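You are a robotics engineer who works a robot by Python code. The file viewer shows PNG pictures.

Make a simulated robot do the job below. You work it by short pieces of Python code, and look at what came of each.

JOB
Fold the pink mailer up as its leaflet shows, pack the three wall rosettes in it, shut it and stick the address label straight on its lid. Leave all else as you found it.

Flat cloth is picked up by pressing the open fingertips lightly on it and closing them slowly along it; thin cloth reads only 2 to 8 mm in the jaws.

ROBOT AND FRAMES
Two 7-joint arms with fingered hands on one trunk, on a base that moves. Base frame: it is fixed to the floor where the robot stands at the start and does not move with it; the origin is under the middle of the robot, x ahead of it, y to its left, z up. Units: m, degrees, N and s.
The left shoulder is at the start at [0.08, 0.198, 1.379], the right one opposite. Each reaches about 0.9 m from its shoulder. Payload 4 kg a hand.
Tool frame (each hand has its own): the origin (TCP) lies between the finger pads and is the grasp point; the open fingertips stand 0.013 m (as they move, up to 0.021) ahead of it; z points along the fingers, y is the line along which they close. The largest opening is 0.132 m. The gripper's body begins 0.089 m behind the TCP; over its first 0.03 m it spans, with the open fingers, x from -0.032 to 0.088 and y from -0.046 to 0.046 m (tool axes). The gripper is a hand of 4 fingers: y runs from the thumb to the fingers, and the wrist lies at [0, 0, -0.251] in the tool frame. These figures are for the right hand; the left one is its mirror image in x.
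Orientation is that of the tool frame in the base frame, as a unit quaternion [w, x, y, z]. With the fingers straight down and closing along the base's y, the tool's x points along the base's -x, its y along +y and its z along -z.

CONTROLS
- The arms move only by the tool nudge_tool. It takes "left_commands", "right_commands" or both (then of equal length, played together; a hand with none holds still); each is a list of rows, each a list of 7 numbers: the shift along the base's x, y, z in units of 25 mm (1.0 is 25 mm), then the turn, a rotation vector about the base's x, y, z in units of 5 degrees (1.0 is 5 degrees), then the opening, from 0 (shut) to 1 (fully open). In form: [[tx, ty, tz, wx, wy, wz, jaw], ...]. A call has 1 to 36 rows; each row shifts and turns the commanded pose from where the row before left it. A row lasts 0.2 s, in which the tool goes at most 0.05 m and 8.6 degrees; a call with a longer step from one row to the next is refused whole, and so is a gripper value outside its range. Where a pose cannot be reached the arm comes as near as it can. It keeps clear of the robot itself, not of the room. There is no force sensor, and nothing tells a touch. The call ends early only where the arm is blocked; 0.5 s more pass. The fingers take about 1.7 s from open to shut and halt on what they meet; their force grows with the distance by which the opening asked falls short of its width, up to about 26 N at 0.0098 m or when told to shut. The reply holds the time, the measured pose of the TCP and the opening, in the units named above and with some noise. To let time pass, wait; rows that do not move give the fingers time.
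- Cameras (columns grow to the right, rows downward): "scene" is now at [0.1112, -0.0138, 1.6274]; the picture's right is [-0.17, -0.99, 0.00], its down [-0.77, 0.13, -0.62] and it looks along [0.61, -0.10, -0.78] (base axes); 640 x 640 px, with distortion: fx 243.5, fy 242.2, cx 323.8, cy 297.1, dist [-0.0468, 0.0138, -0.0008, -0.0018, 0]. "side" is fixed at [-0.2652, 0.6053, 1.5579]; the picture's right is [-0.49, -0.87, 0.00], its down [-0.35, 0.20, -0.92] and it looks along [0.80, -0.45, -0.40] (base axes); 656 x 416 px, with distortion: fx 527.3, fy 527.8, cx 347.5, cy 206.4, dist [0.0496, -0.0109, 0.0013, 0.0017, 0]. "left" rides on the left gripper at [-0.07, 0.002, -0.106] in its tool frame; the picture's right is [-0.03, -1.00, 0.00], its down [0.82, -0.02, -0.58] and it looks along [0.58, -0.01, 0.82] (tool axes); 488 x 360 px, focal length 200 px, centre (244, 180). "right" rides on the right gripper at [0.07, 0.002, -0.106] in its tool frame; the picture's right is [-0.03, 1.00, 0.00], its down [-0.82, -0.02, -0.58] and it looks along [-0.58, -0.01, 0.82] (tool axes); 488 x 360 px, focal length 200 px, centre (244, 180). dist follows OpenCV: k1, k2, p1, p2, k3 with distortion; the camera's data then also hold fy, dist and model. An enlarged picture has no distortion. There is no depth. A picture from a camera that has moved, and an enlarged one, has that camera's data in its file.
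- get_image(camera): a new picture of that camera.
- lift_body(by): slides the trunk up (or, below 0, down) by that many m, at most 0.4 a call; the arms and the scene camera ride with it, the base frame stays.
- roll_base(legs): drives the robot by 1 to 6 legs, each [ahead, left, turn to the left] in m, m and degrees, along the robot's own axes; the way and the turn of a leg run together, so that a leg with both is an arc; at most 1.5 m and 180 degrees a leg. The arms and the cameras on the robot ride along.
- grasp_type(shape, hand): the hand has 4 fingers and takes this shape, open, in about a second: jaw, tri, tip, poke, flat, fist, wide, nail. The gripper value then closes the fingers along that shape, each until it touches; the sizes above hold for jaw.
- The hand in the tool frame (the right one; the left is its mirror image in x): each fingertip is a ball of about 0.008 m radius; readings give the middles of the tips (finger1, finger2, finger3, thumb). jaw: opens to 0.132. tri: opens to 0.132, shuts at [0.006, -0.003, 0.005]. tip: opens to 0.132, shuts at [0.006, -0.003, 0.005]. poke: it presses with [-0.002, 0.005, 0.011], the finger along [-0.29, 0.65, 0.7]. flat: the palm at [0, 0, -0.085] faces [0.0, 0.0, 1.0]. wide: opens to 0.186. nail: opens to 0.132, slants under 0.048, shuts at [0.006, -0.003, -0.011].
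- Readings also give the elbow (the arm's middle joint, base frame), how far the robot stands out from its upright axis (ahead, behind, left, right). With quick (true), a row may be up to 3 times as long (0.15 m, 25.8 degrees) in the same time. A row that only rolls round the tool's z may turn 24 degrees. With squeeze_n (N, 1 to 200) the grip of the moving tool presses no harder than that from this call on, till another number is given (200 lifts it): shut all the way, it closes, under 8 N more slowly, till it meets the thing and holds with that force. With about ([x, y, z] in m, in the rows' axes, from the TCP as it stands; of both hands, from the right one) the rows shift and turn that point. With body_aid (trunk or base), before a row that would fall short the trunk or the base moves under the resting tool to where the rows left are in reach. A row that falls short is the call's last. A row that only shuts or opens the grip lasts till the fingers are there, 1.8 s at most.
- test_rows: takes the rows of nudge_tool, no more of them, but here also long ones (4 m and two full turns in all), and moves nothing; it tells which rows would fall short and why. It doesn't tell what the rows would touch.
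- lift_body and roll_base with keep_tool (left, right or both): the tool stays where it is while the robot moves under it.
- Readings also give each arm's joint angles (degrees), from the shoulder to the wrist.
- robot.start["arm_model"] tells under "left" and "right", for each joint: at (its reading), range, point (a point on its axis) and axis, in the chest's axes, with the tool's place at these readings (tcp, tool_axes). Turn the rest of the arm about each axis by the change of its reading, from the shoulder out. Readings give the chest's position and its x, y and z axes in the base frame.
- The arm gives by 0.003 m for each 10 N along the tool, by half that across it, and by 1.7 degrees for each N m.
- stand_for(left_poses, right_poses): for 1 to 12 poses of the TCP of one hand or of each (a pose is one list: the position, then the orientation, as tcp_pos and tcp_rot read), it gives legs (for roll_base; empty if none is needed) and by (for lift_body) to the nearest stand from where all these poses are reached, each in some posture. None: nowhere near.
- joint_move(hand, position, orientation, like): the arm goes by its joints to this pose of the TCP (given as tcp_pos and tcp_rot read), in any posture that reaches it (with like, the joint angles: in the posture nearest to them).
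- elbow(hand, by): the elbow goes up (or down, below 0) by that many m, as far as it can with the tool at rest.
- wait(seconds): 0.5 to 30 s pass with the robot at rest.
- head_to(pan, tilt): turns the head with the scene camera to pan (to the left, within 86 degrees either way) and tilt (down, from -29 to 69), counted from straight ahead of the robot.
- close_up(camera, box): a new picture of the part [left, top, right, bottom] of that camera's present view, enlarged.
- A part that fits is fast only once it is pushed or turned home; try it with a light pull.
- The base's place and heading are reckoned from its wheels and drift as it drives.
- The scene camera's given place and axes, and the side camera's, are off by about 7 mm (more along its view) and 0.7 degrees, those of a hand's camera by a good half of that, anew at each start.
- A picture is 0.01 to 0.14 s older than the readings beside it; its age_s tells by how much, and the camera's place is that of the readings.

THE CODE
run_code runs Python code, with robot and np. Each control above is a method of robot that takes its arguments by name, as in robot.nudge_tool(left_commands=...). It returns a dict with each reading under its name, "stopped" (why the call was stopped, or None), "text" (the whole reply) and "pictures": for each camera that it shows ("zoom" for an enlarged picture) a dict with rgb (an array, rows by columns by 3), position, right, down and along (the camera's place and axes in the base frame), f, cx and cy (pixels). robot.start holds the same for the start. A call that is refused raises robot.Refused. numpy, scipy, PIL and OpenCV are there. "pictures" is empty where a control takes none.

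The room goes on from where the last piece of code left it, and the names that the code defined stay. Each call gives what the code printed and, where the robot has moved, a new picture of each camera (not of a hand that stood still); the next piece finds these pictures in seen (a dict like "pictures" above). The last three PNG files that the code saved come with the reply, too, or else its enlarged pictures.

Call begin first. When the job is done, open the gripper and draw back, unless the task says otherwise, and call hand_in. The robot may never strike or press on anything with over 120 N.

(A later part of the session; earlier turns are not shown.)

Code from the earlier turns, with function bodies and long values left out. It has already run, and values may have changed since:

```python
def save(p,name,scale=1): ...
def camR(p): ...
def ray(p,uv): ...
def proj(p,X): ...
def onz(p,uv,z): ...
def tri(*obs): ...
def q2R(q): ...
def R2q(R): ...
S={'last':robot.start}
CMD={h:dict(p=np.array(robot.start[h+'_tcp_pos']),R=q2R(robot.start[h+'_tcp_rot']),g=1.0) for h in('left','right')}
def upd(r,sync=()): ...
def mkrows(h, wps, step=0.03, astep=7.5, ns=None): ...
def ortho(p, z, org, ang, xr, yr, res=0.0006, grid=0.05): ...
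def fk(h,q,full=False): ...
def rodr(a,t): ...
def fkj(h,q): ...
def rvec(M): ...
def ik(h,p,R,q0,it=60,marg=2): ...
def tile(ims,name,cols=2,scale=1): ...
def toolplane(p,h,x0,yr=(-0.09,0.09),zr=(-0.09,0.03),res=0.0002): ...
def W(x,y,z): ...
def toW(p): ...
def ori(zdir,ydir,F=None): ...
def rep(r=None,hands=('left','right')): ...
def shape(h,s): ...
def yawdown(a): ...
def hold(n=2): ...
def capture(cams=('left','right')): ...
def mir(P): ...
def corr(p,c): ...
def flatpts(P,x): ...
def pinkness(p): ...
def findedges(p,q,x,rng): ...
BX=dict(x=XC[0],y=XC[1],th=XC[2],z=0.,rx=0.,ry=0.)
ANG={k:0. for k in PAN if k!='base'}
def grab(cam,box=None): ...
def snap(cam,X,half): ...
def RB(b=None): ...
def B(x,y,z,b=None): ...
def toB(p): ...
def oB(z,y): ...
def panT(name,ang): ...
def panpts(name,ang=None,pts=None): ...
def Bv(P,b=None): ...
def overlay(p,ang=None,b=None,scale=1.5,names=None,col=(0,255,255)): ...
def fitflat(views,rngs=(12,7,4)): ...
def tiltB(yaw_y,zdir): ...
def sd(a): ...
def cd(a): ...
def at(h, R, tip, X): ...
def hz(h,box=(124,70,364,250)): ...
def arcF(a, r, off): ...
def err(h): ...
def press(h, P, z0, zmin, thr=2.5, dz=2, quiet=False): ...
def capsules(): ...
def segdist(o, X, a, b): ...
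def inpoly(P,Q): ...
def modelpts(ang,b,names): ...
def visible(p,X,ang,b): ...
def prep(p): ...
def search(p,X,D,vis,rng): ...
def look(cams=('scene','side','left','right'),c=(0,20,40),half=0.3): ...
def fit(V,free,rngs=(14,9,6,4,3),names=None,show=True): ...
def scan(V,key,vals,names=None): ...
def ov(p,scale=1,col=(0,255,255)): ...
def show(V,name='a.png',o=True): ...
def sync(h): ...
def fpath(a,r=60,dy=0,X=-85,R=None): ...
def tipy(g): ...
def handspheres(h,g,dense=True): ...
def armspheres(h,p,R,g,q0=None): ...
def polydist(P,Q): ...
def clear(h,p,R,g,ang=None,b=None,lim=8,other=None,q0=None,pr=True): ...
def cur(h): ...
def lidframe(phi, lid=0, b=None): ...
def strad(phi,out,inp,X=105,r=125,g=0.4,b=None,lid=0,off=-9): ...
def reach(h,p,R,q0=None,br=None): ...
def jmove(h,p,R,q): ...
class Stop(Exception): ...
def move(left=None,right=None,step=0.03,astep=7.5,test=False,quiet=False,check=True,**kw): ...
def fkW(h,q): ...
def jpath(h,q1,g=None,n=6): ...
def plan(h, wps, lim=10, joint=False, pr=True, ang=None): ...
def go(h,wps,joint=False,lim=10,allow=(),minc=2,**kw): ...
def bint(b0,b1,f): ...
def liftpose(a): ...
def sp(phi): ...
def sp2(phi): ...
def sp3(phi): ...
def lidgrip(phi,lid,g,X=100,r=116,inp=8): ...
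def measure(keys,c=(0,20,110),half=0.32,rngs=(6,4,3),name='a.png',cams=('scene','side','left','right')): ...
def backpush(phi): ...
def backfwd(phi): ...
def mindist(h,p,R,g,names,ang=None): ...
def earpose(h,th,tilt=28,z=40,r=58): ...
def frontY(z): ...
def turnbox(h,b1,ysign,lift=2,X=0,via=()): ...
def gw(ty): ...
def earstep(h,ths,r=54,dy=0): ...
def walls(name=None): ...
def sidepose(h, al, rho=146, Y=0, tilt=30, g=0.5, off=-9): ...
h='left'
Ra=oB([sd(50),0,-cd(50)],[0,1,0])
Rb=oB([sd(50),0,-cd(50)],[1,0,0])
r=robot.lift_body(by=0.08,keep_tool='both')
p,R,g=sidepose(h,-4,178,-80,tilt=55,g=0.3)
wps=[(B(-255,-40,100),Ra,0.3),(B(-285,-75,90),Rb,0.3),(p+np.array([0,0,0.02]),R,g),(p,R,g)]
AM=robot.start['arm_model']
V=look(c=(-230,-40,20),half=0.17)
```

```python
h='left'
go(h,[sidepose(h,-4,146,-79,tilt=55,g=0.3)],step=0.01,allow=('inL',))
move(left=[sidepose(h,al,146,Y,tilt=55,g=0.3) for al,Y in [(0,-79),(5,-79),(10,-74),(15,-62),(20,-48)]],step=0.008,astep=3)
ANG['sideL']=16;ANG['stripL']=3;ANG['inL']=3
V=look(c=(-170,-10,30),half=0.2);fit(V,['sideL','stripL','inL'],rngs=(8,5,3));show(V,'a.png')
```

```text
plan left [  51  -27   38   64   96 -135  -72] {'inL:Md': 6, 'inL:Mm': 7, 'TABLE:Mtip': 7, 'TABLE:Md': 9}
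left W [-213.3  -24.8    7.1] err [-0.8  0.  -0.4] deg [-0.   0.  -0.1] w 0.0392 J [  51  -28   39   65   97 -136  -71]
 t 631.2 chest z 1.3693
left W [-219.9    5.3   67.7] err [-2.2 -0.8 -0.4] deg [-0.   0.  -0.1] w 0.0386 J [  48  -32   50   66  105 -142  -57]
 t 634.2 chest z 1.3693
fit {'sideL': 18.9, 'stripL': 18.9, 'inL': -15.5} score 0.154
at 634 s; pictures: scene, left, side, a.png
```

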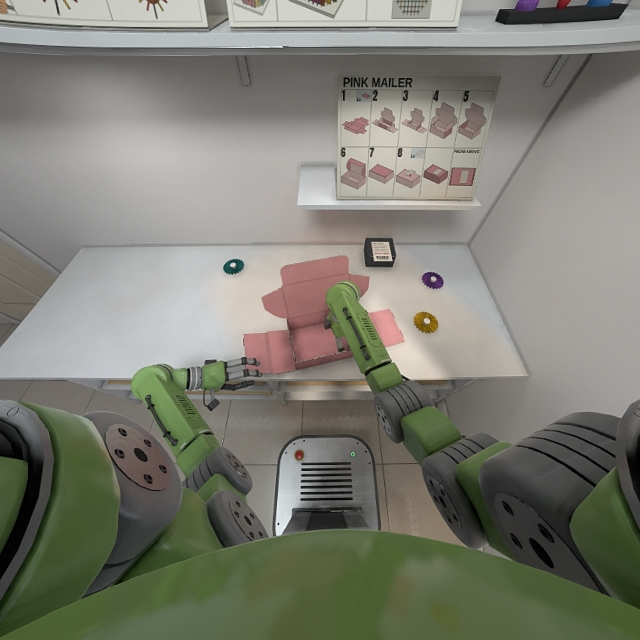

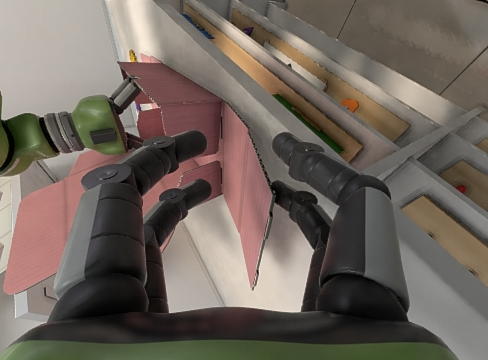

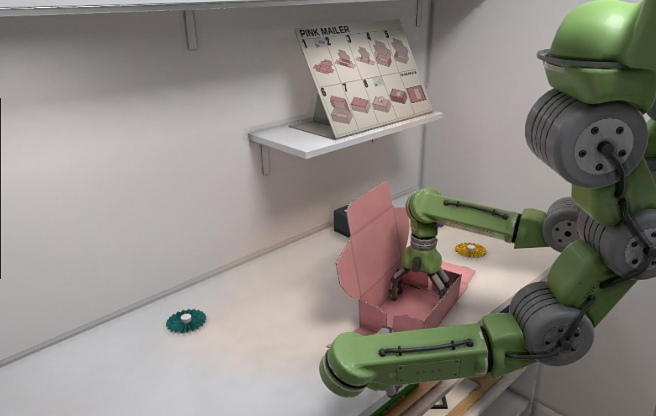

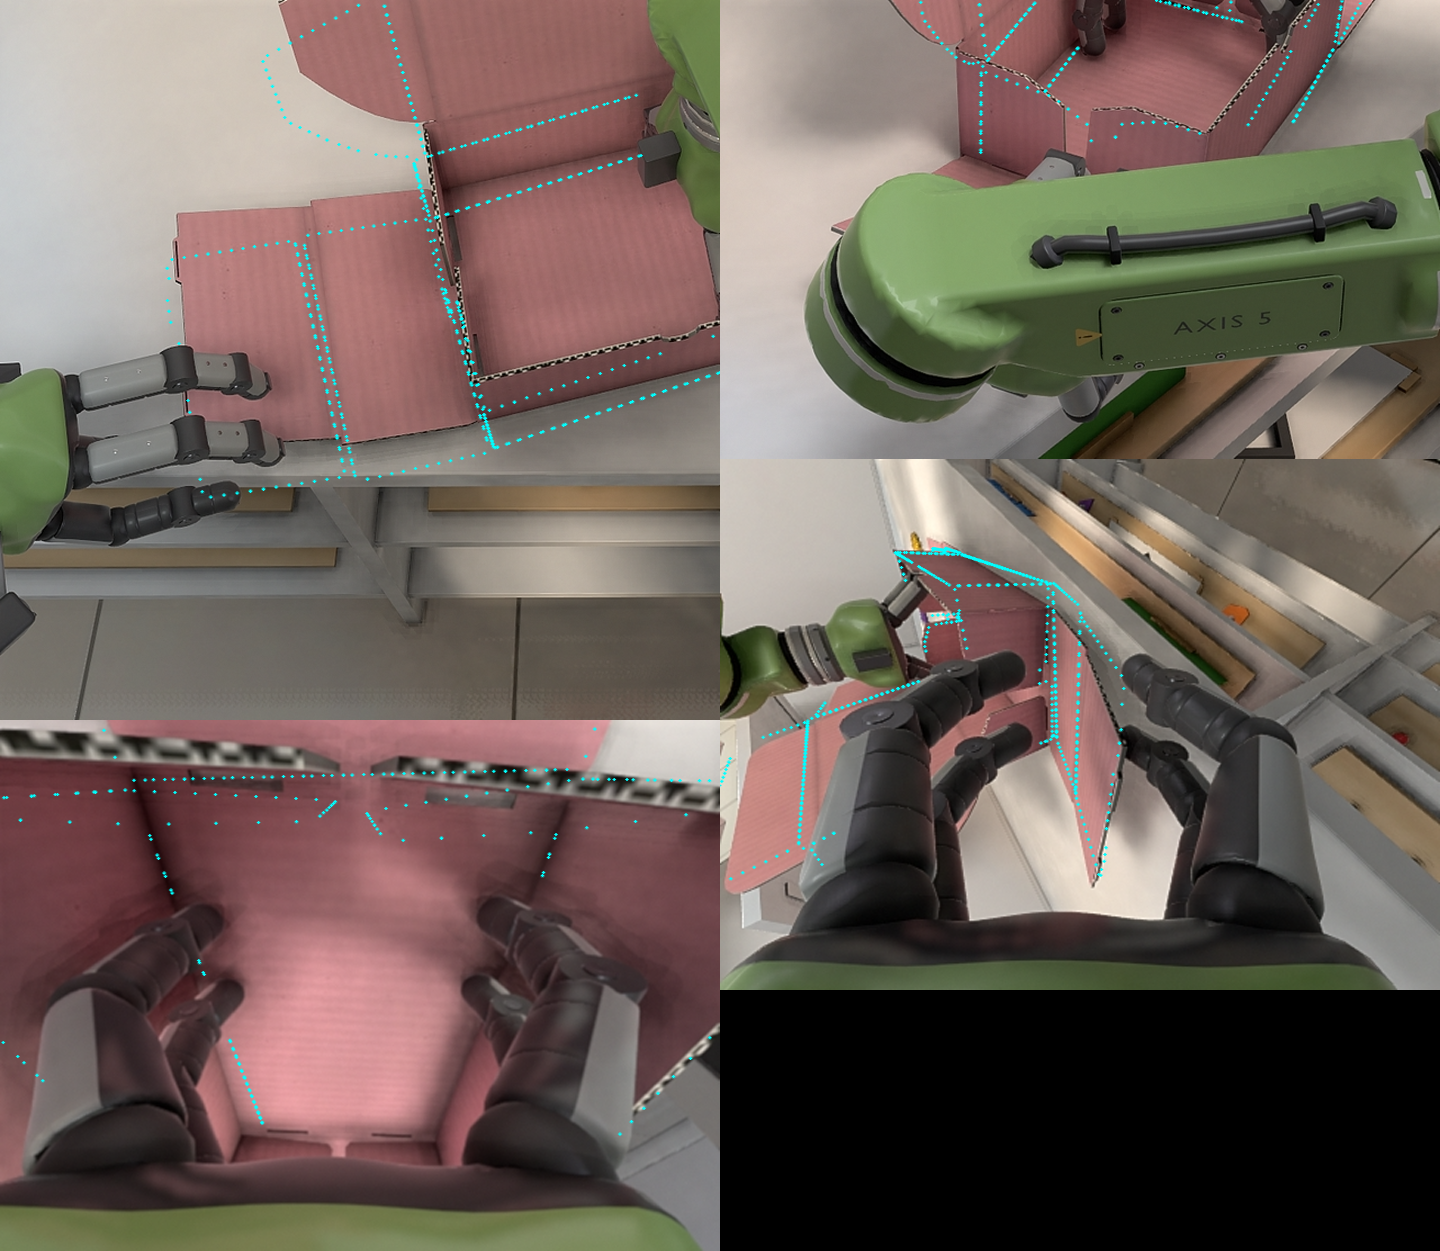

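```python
BX['th']=12.5;BX['y']=133;BX['x']=0;ANG.update(sideL=17,stripL=2,inL=2)
fit(V,['x','y','th'],rngs=(14,9,6));fit(V,['x','y','th','sideL','inL','lid'],rngs=(5,3));show(V,'a.png');rep()
print(toB(cur('left')[0]),toB(cur('right')[0]))
```

```text
fit {'x': 3.3, 'y': 136.5, 'th': 13.1} score 0.345
fit {'x': 3.4, 'y': 136.7, 'th': 13.2, 'sideL': 17.0, 'inL': 3.5, 'lid': -9.6} score 0.344
left W [-219.9    5.3   67.7] err [-2.2 -0.8 -0.4] deg [-0.   0.  -0.1] w 0.0386 J [  48  -32   50   66  105 -142  -57]
right W [ 50.9 146.2  17.1] err [-2.5  1.5  9.1] deg [-0.1  0.4  0.1] w 0.1027 J [ -20    2   31   61   39 -116 -140]
 t 634.2 chest z 1.3693
[-245.1  -76.5   68.1] [50.6 -3.5  8. ]
at 634 s; pictures: a.png
```

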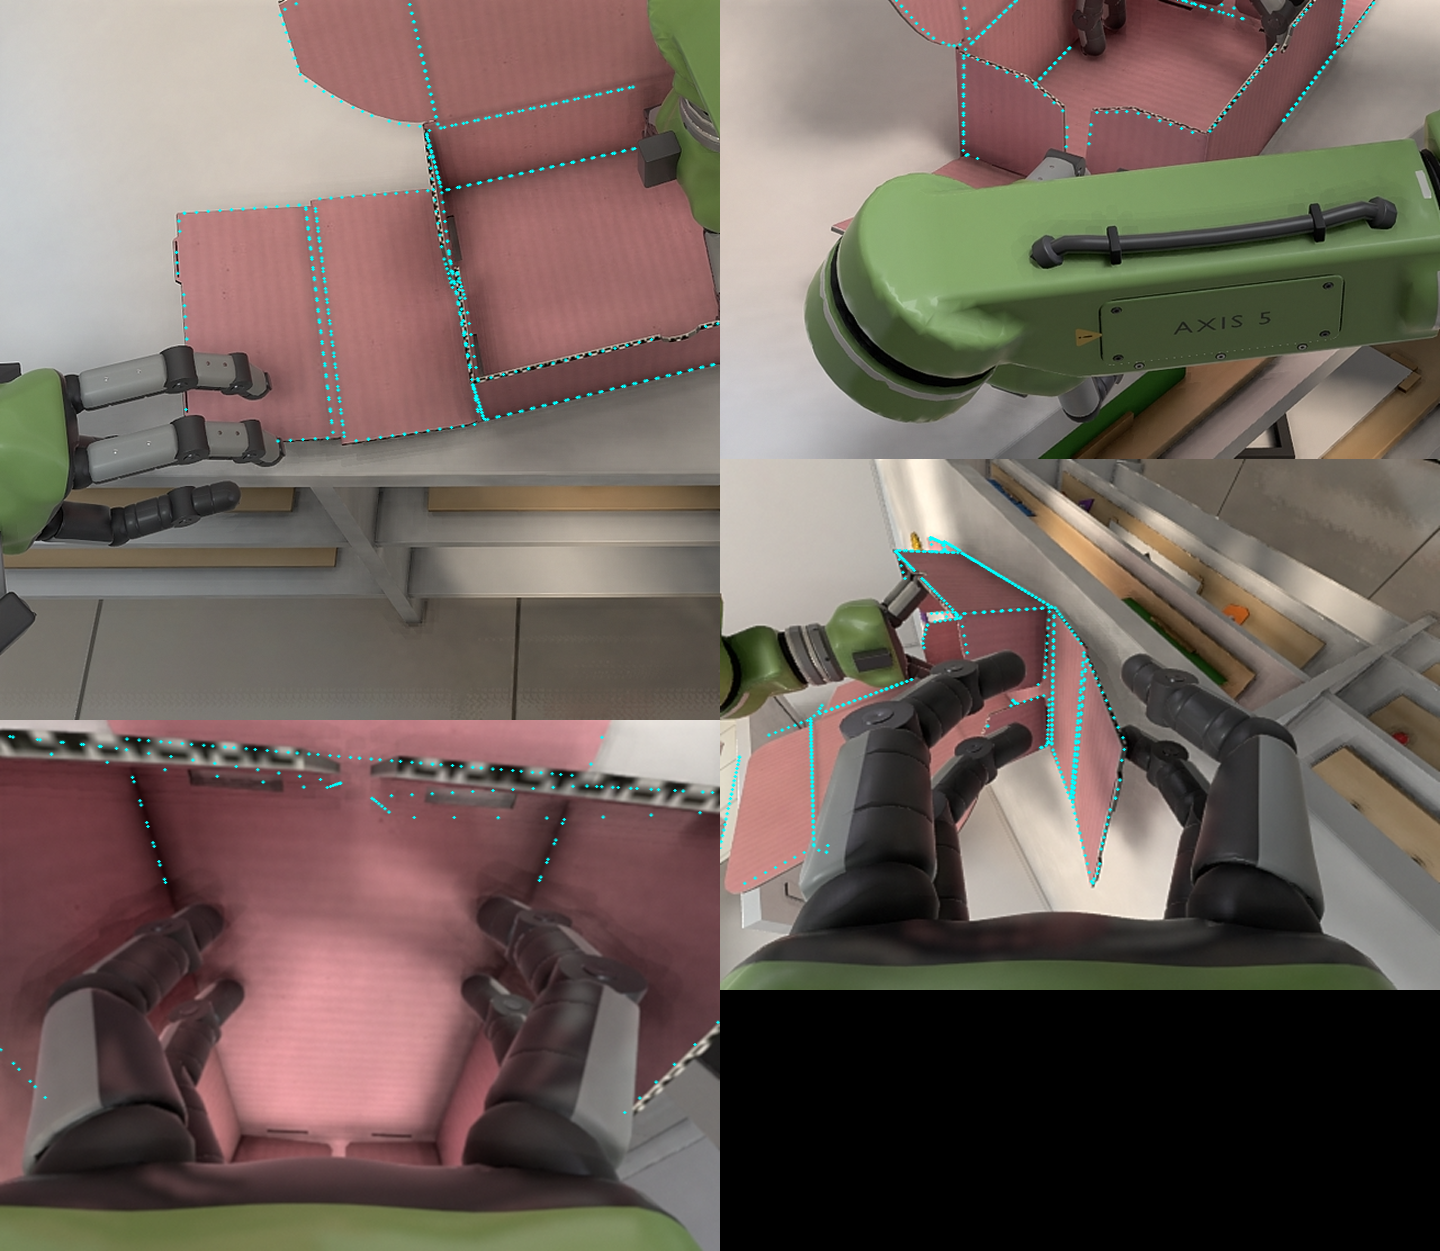

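```python
move(left=[sidepose(h,al,rho,-77,tilt=55,g=0.3) for al,rho in [(22,146),(30,145),(40,144.5),(52,144)]],step=0.008,astep=3)
ANG.update(sideL=45,stripL=5,inL=6)
V=look(c=(-150,-10,50),half=0.2);fit(V,['x','y','th','sideL','inL'],rngs=(8,5,3))
move(left=[sidepose(h,al,rho,-77,tilt=55,g=0.3) for al,rho in [(40,144.5),(30,145),(22,146),(10,146)]],step=0.01,astep=3)
ANG.update(sideL=20,stripL=0,inL=0)
V=look(c=(-150,-10,50),half=0.2);scan(V,'sideL',range(8,34,2));fit(V,['x','y','th','sideL','inL'],rngs=(6,5,3));show(V,'a.png')
```

```text
left W [-175.6   14.5  135.2] err [-0.7 -1.2  0.6] deg [-0.2  0.1 -0.2] w 0.0391 J [  38  -41   63   72  113 -147  -43]
 t 637.3 chest z 1.3649
fit {'x': 3.7, 'y': 136.8, 'th': 13.3, 'sideL': 44.5, 'inL': 10.0} score 0.364
left W [-221.3    2.4   41.9] err [ 1.2 -1.7 -1.2] deg [-0.1  0.1 -0.2] w 0.0388 J [  47  -26   46   61  104 -144  -60]
 t 640.5 chest z 1.3649
fit {'x': 3.8, 'y': 136.9, 'th': 13.6, 'sideL': 20.3, 'inL': 0.6} score 0.356
at 640 s; pictures: scene, left, side, a.png
```

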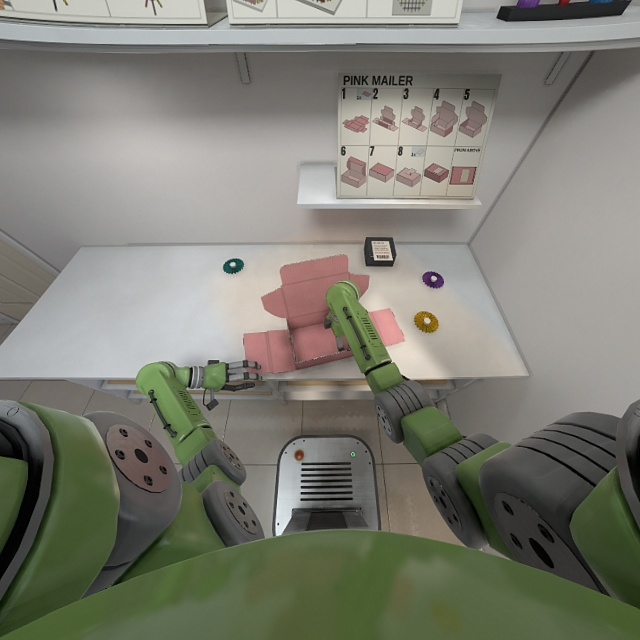

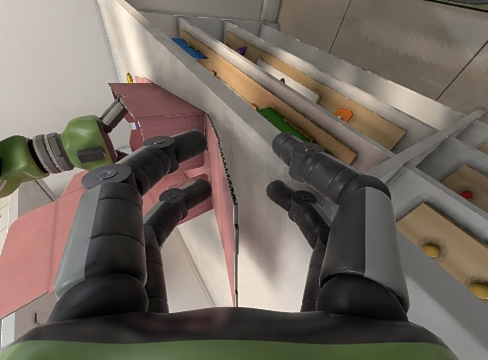

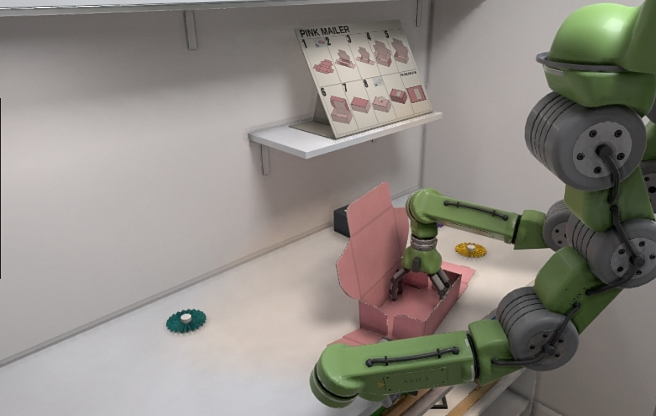

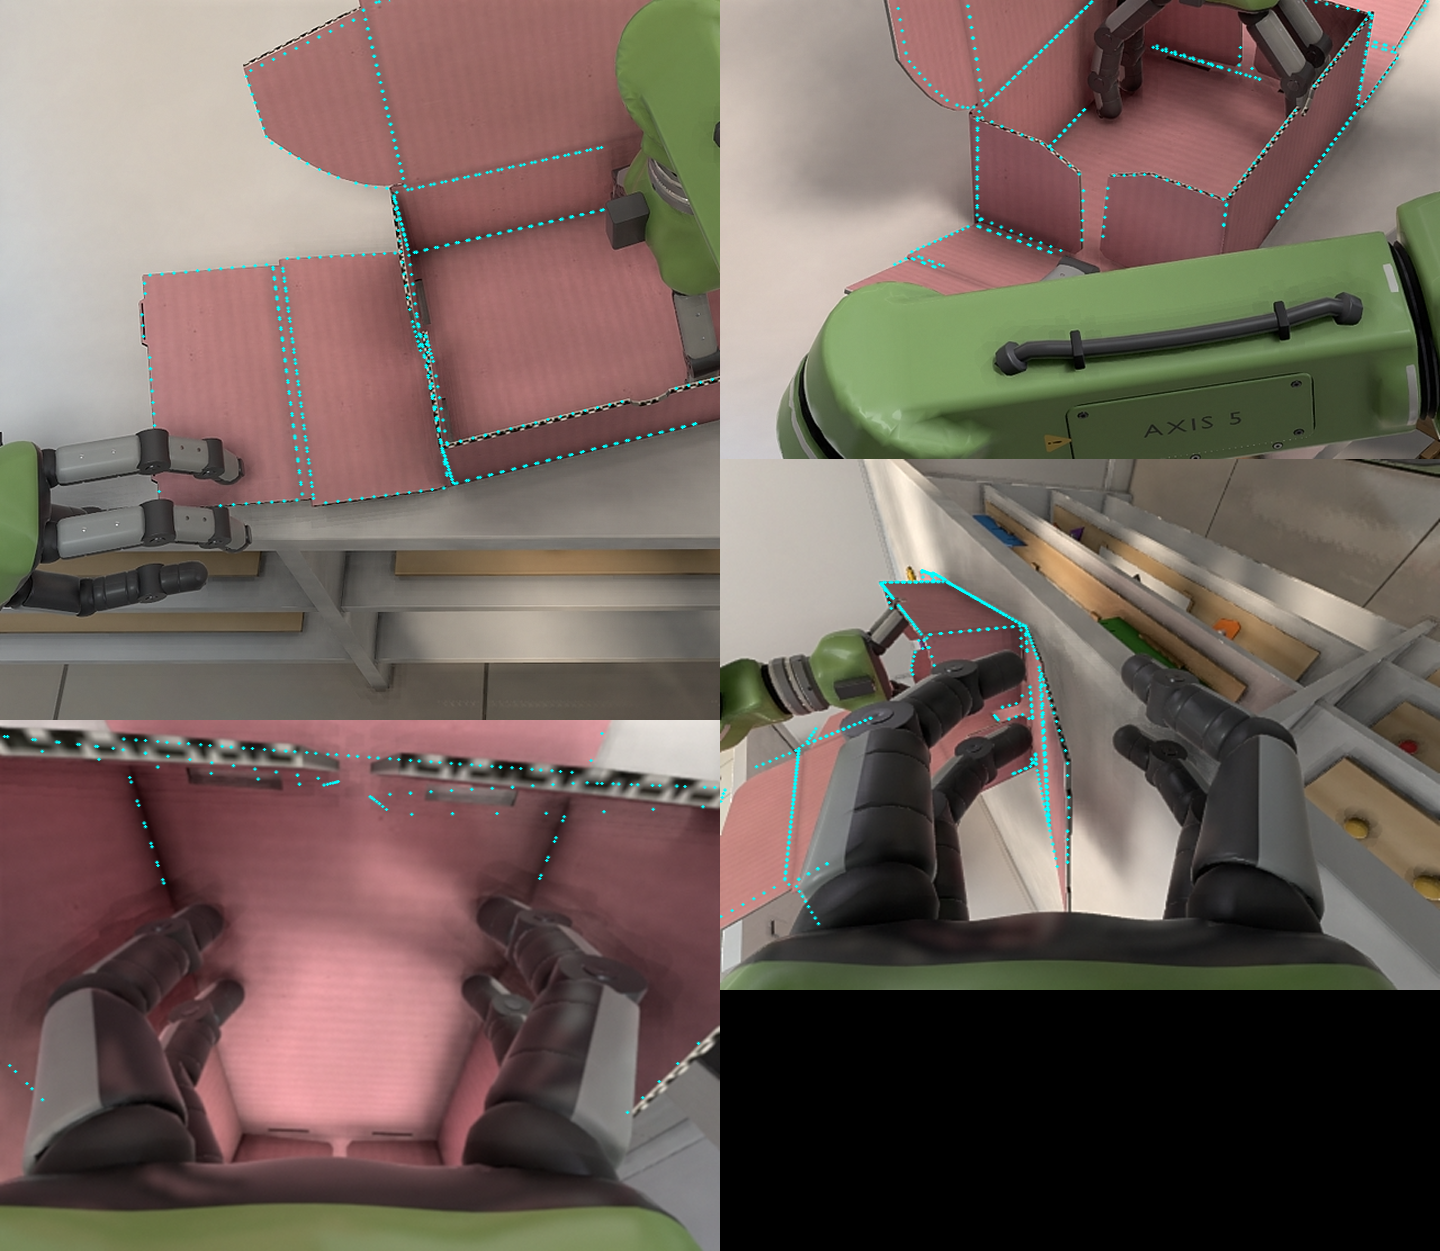

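```python
go(h,[sidepose(h,13,143,-77,tilt=55,g=0.3),sidepose(h,13,143,0,tilt=55,g=0.3)],step=0.015,allow=('inL',),quiet=True)
wps=[sidepose(h,al,rho,0,tilt=t,g=0.3) for al,rho,t in [(20,143,55),(30,143,55),(45,142,52),(60,141.5,48),(75,141,44),(90,140,40)]]
move(left=wps,step=0.01,astep=3)
ANG.update(sideL=80,stripL=9,inL=10)
V=look(c=(-100,-10,80),half=0.2);fit(V,['x','y','th','sideL','inL'],rngs=(8,5,3));show(V,'a.png')
```

```text
left W [-102.8  110.   163.2] err [-1.4 -1.5  0.5] deg [-0.   0.1 -0.1] w 0.0373 J [  11  -28   60   77   87 -128  -30]
 t 647.2 chest z 1.3654
fit {'x': 3.9, 'y': 137.0, 'th': 13.6, 'sideL': 84.0, 'inL': 3.4} score 0.378
at 647 s; pictures: scene, left, side, a.png
```

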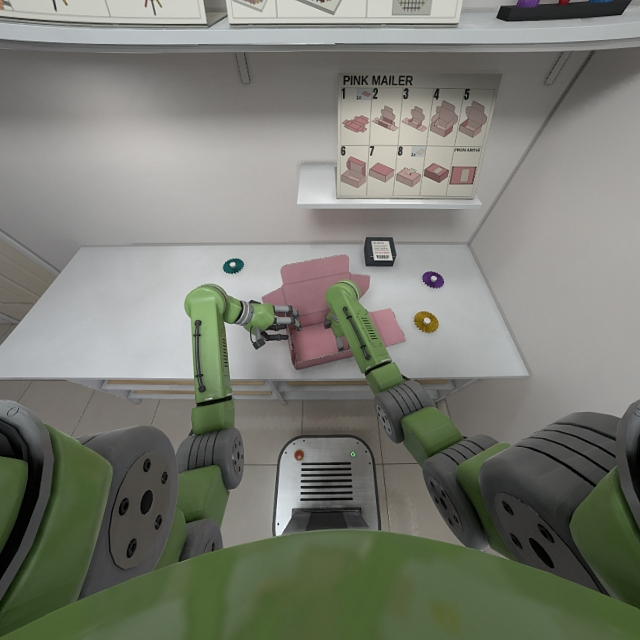

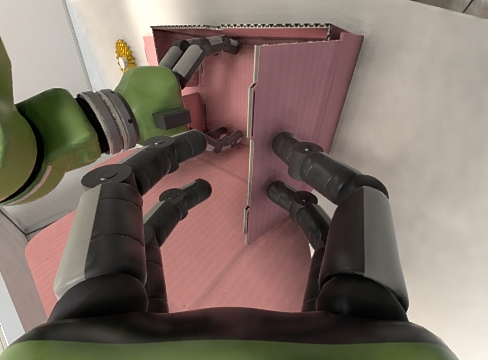

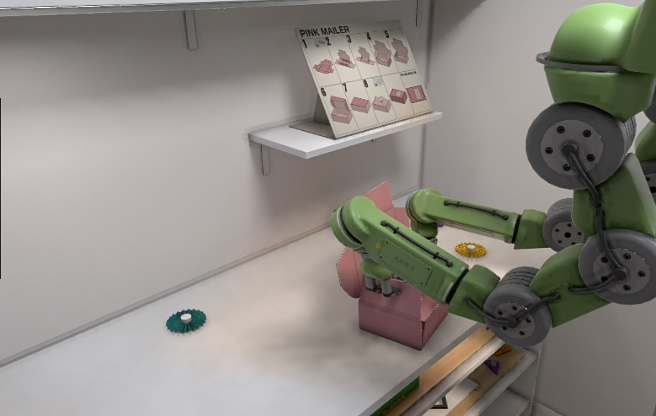

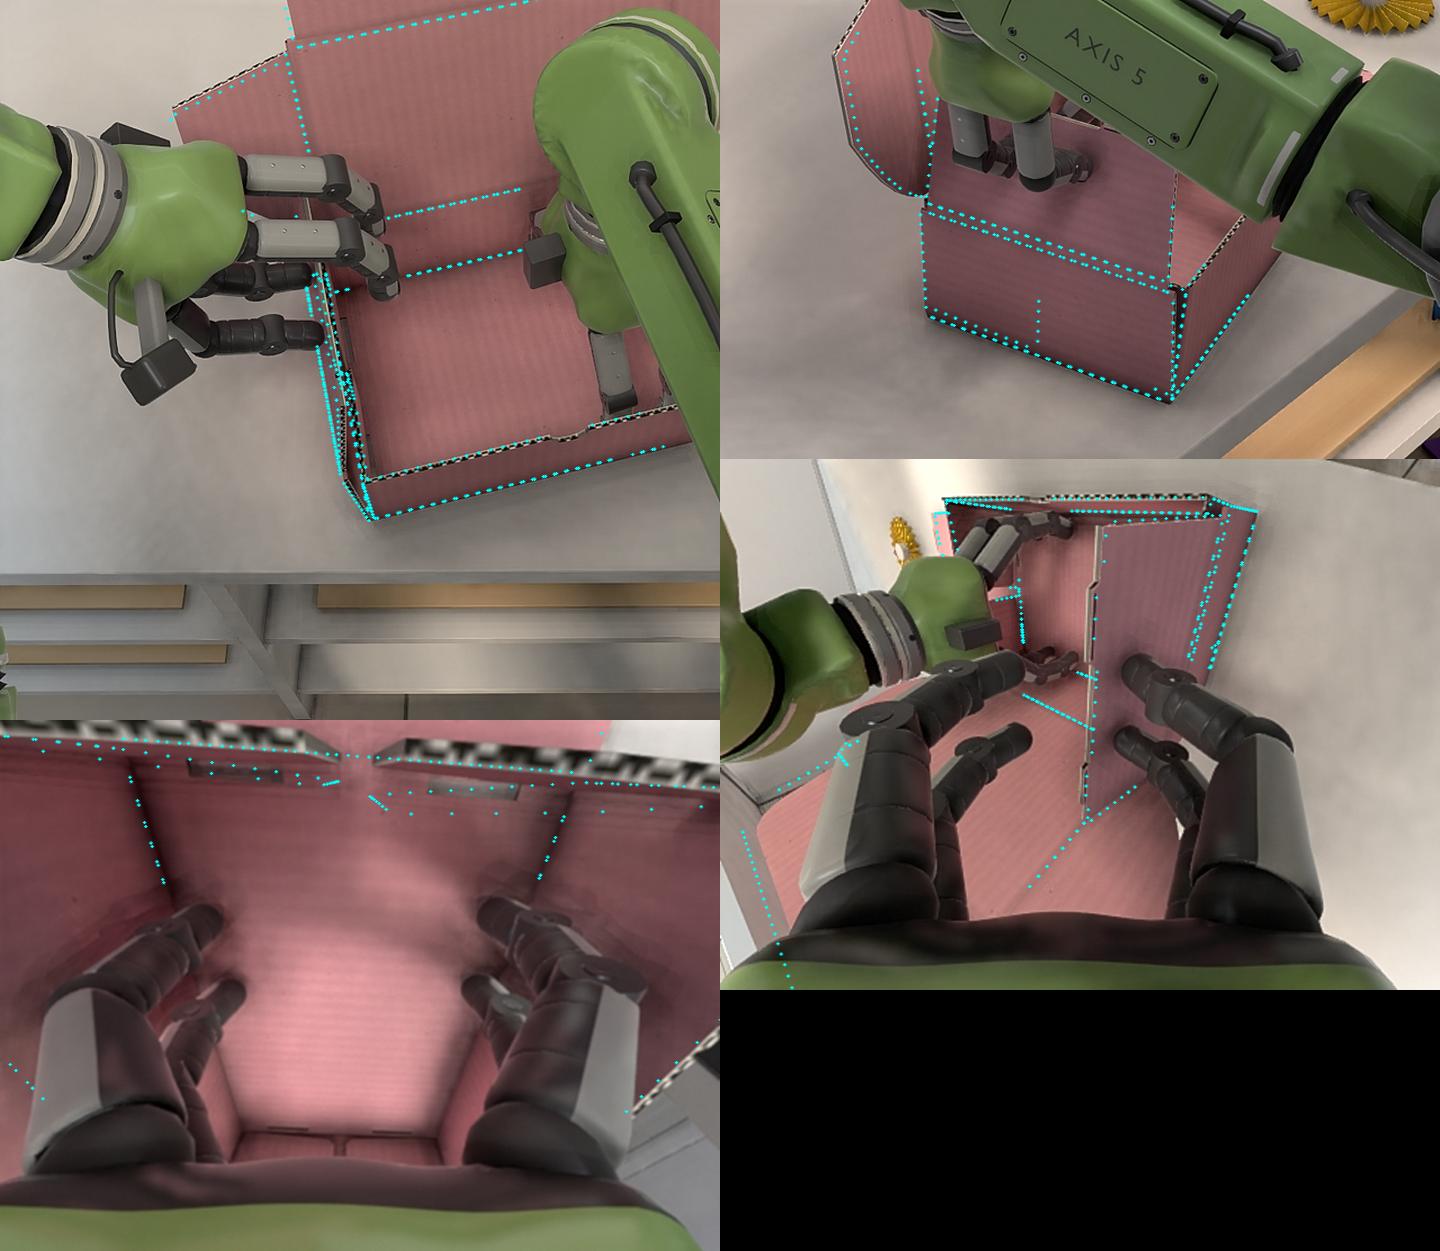

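```python
move(left=[sidepose(h,al,rho,0,tilt=t,g=0.3) for al,rho,t in [(95,139.5,38),(101,138,35)]],step=0.006,astep=3)
ANG.update(sideL=90,stripL=10,inL=10)
V=look(c=(-100,-10,80),half=0.2);fit(V,['x','y','th','sideL','inL'],rngs=(6,5,3));show(V,'b.png')
move(left=[sidepose(h,al,rho,0,tilt=t,g=0.3) for al,rho,t in [(90,140,40),(75,141,44),(60,141.5,48),(47,142,48)]],step=0.012,astep=3)
ANG.update(sideL=56,stripL=1,inL=1)
V=look(c=(-100,-10,80),half=0.2);scan(V,'sideL',range(46,70,2));fit(V,['x','y','th','sideL','inL','eFL','eBL'],rngs=(6,5,3));show(V,'a.png')
```

```text
left W [-74.5 117.4 157.3] err [-0.7 -0.9 -0.9] deg [ 0.1 -0.3 -0.3] w 0.0397 J [   4  -27   60   77   79 -125  -26]
 t 649.0 chest z 1.3655
fit {'x': 8.4, 'y': 138.8, 'th': 13.9, 'sideL': 85.2, 'inL': 22.5} score 0.315
left W [-192.2   88.1  122.2] err [-0.8 -1.4 -0.5] deg [-0.3 -0.1 -0. ] w 0.0403 J [  31  -25   56   66  100 -137  -44]
 t 652.3 chest z 1.3655
fit {'x': 11.1, 'y': 139.2, 'th': 13.6, 'sideL': 58.6, 'inL': 2.0, 'eFL': 90.6, 'eBL': 87.7} score 0.317
at 652 s; pictures: scene, left, side, b.png, a.png
```

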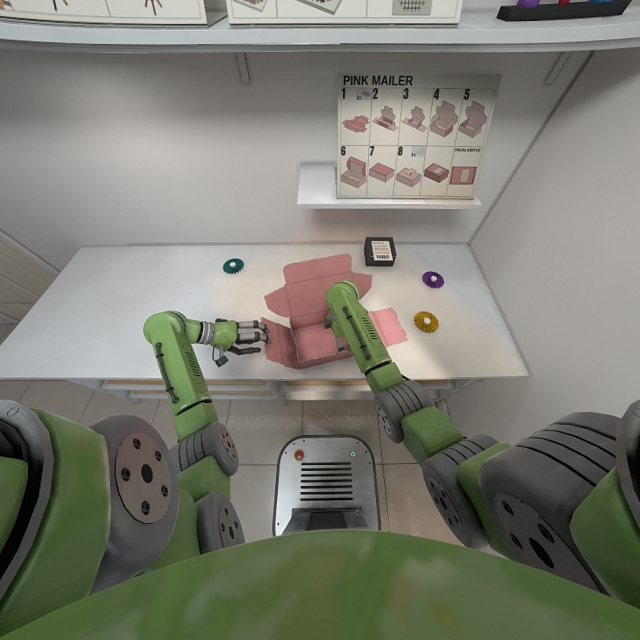

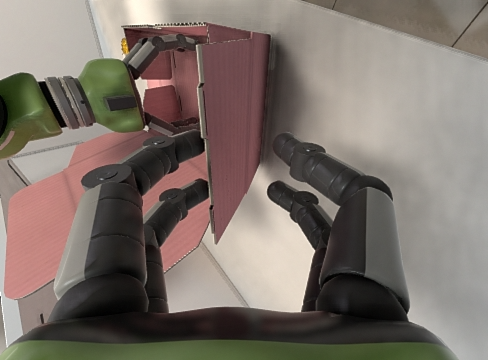

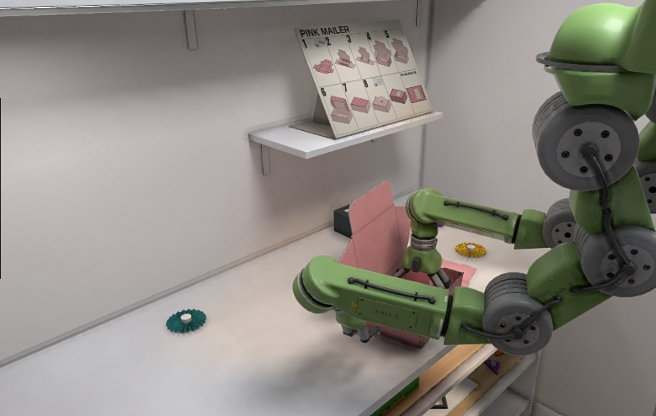

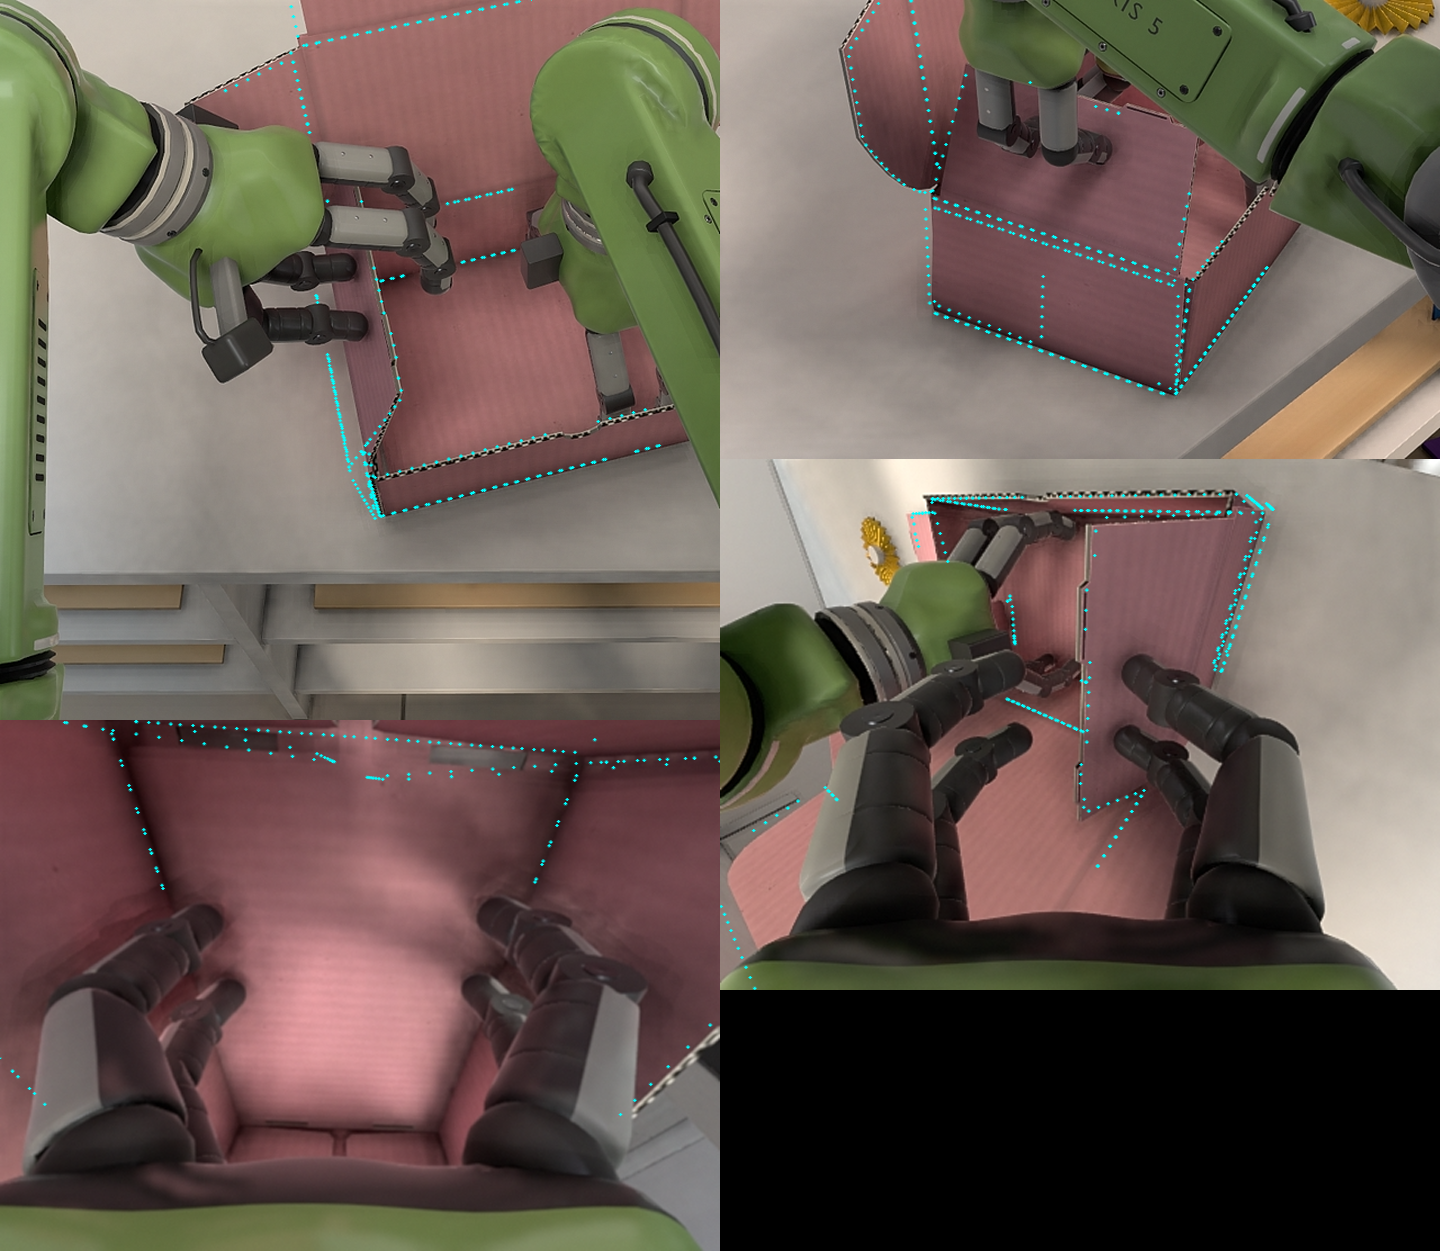

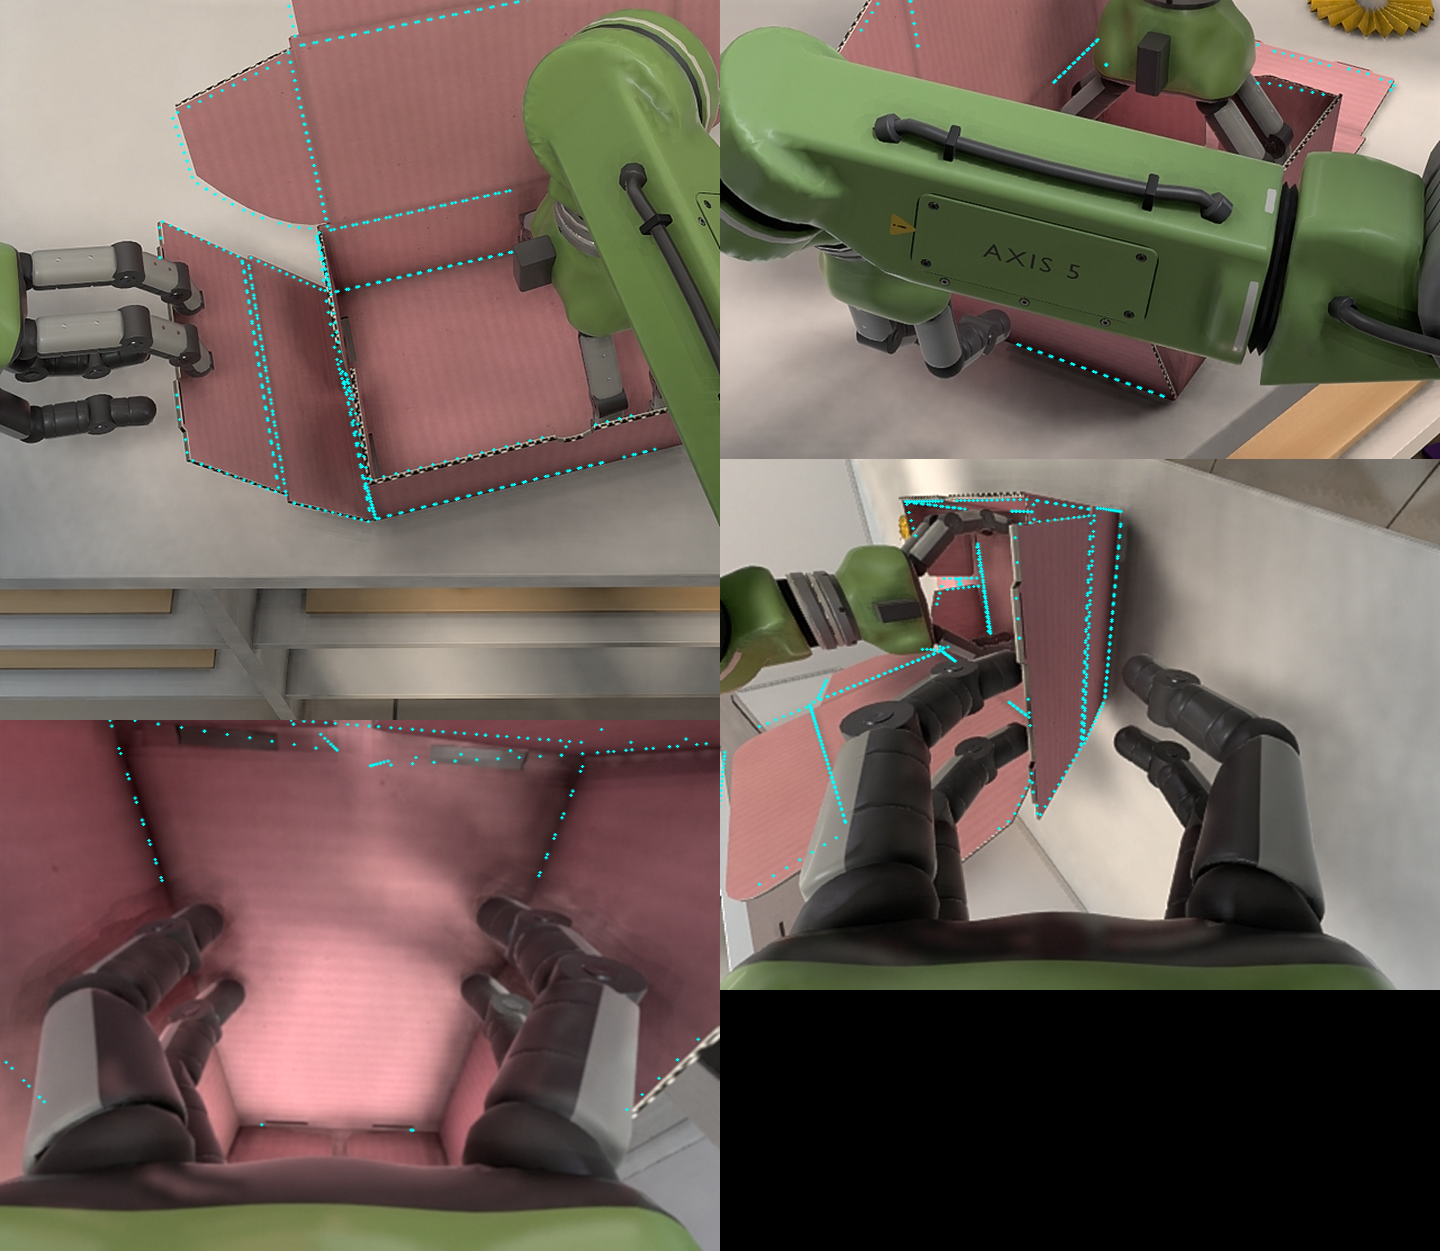

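```python
p,R,g=cur('left')
go('left',[(p+RB().apply([-0.04,0,0.035]),R,0.3),(p+RB().apply([-0.09,0,0.05]),R,0.3)],allow=('inL',),step=0.015)
p,R,g=cur('right');pb=toB(p)
move(right=[(p+np.array([0,0,0.015]),None,None)],step=0.01,quiet=True)
go('right',[(B(pb[0],0,30),oB([0,0,-1],[0,-1,0]),0.5),(B(pb[0],-10,115),None,0.3)],step=0.02)
sync(['left','right'])
V=look(c=(0,0,60),half=0.3);fit(V,['x','y','th','sideL','inL','eFL','eBL','eFR','eBR','front','back','lid'],rngs=(5,4,3));show(V,'a.png')
b1=dict(BX,x=-5,y=135,th=-20)
for ys in(1,-1):
    for b in(BX,b1): print(ys,reach('right',B(0,frontY(55),57,b),ori([0,0,-1],[0,ys,0],RB(b))))
```

```text
left W [-279.2   64.2  172.1] err [-0.3 -4.1 -0.6] deg [-0.4  0.1 -0.1] w 0.0403 J [  43  -25   75   48  116 -159  -36]
 t 655.0 chest z 1.3711
right W [ 51.1 140.8 124.7] err [-3.5  1.3  9.7] deg [0.2 0.2 0.3] w 0.0406 J [ -20   -5   50   64   54 -140 -120]
 t 657.5 chest z 1.3711
sync left [-0.5 -3.7 -0.6]
sync right [-3.5  1.5  9.3]
fit {'x': 11.9, 'y': 139.3, 'th': 13.6, 'sideL': 57.7, 'inL': 2.1, 'eFL': 90.1, 'eBL': 88.4, 'eFR': 95.8, 'eBR': 93.4, 'front': 86.7, 'back': 88.5, 'lid': -10.1} score 0.309
1 (True, array([ -28.,  -20.,   53.,   68.,   43., -124.,   57.]))
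1 (True, array([ -36.,  -15.,   54.,   58.,   42., -121.,   97.]))
-1 (True, array([ -28.,  -16.,   44.,   75.,   46., -128., -120.]))
-1 (True, array([ -36.,  -12.,   48.,   64.,   43., -124.,  -81.]))
at 659 s; pictures: scene, right, left, side, a.png
```

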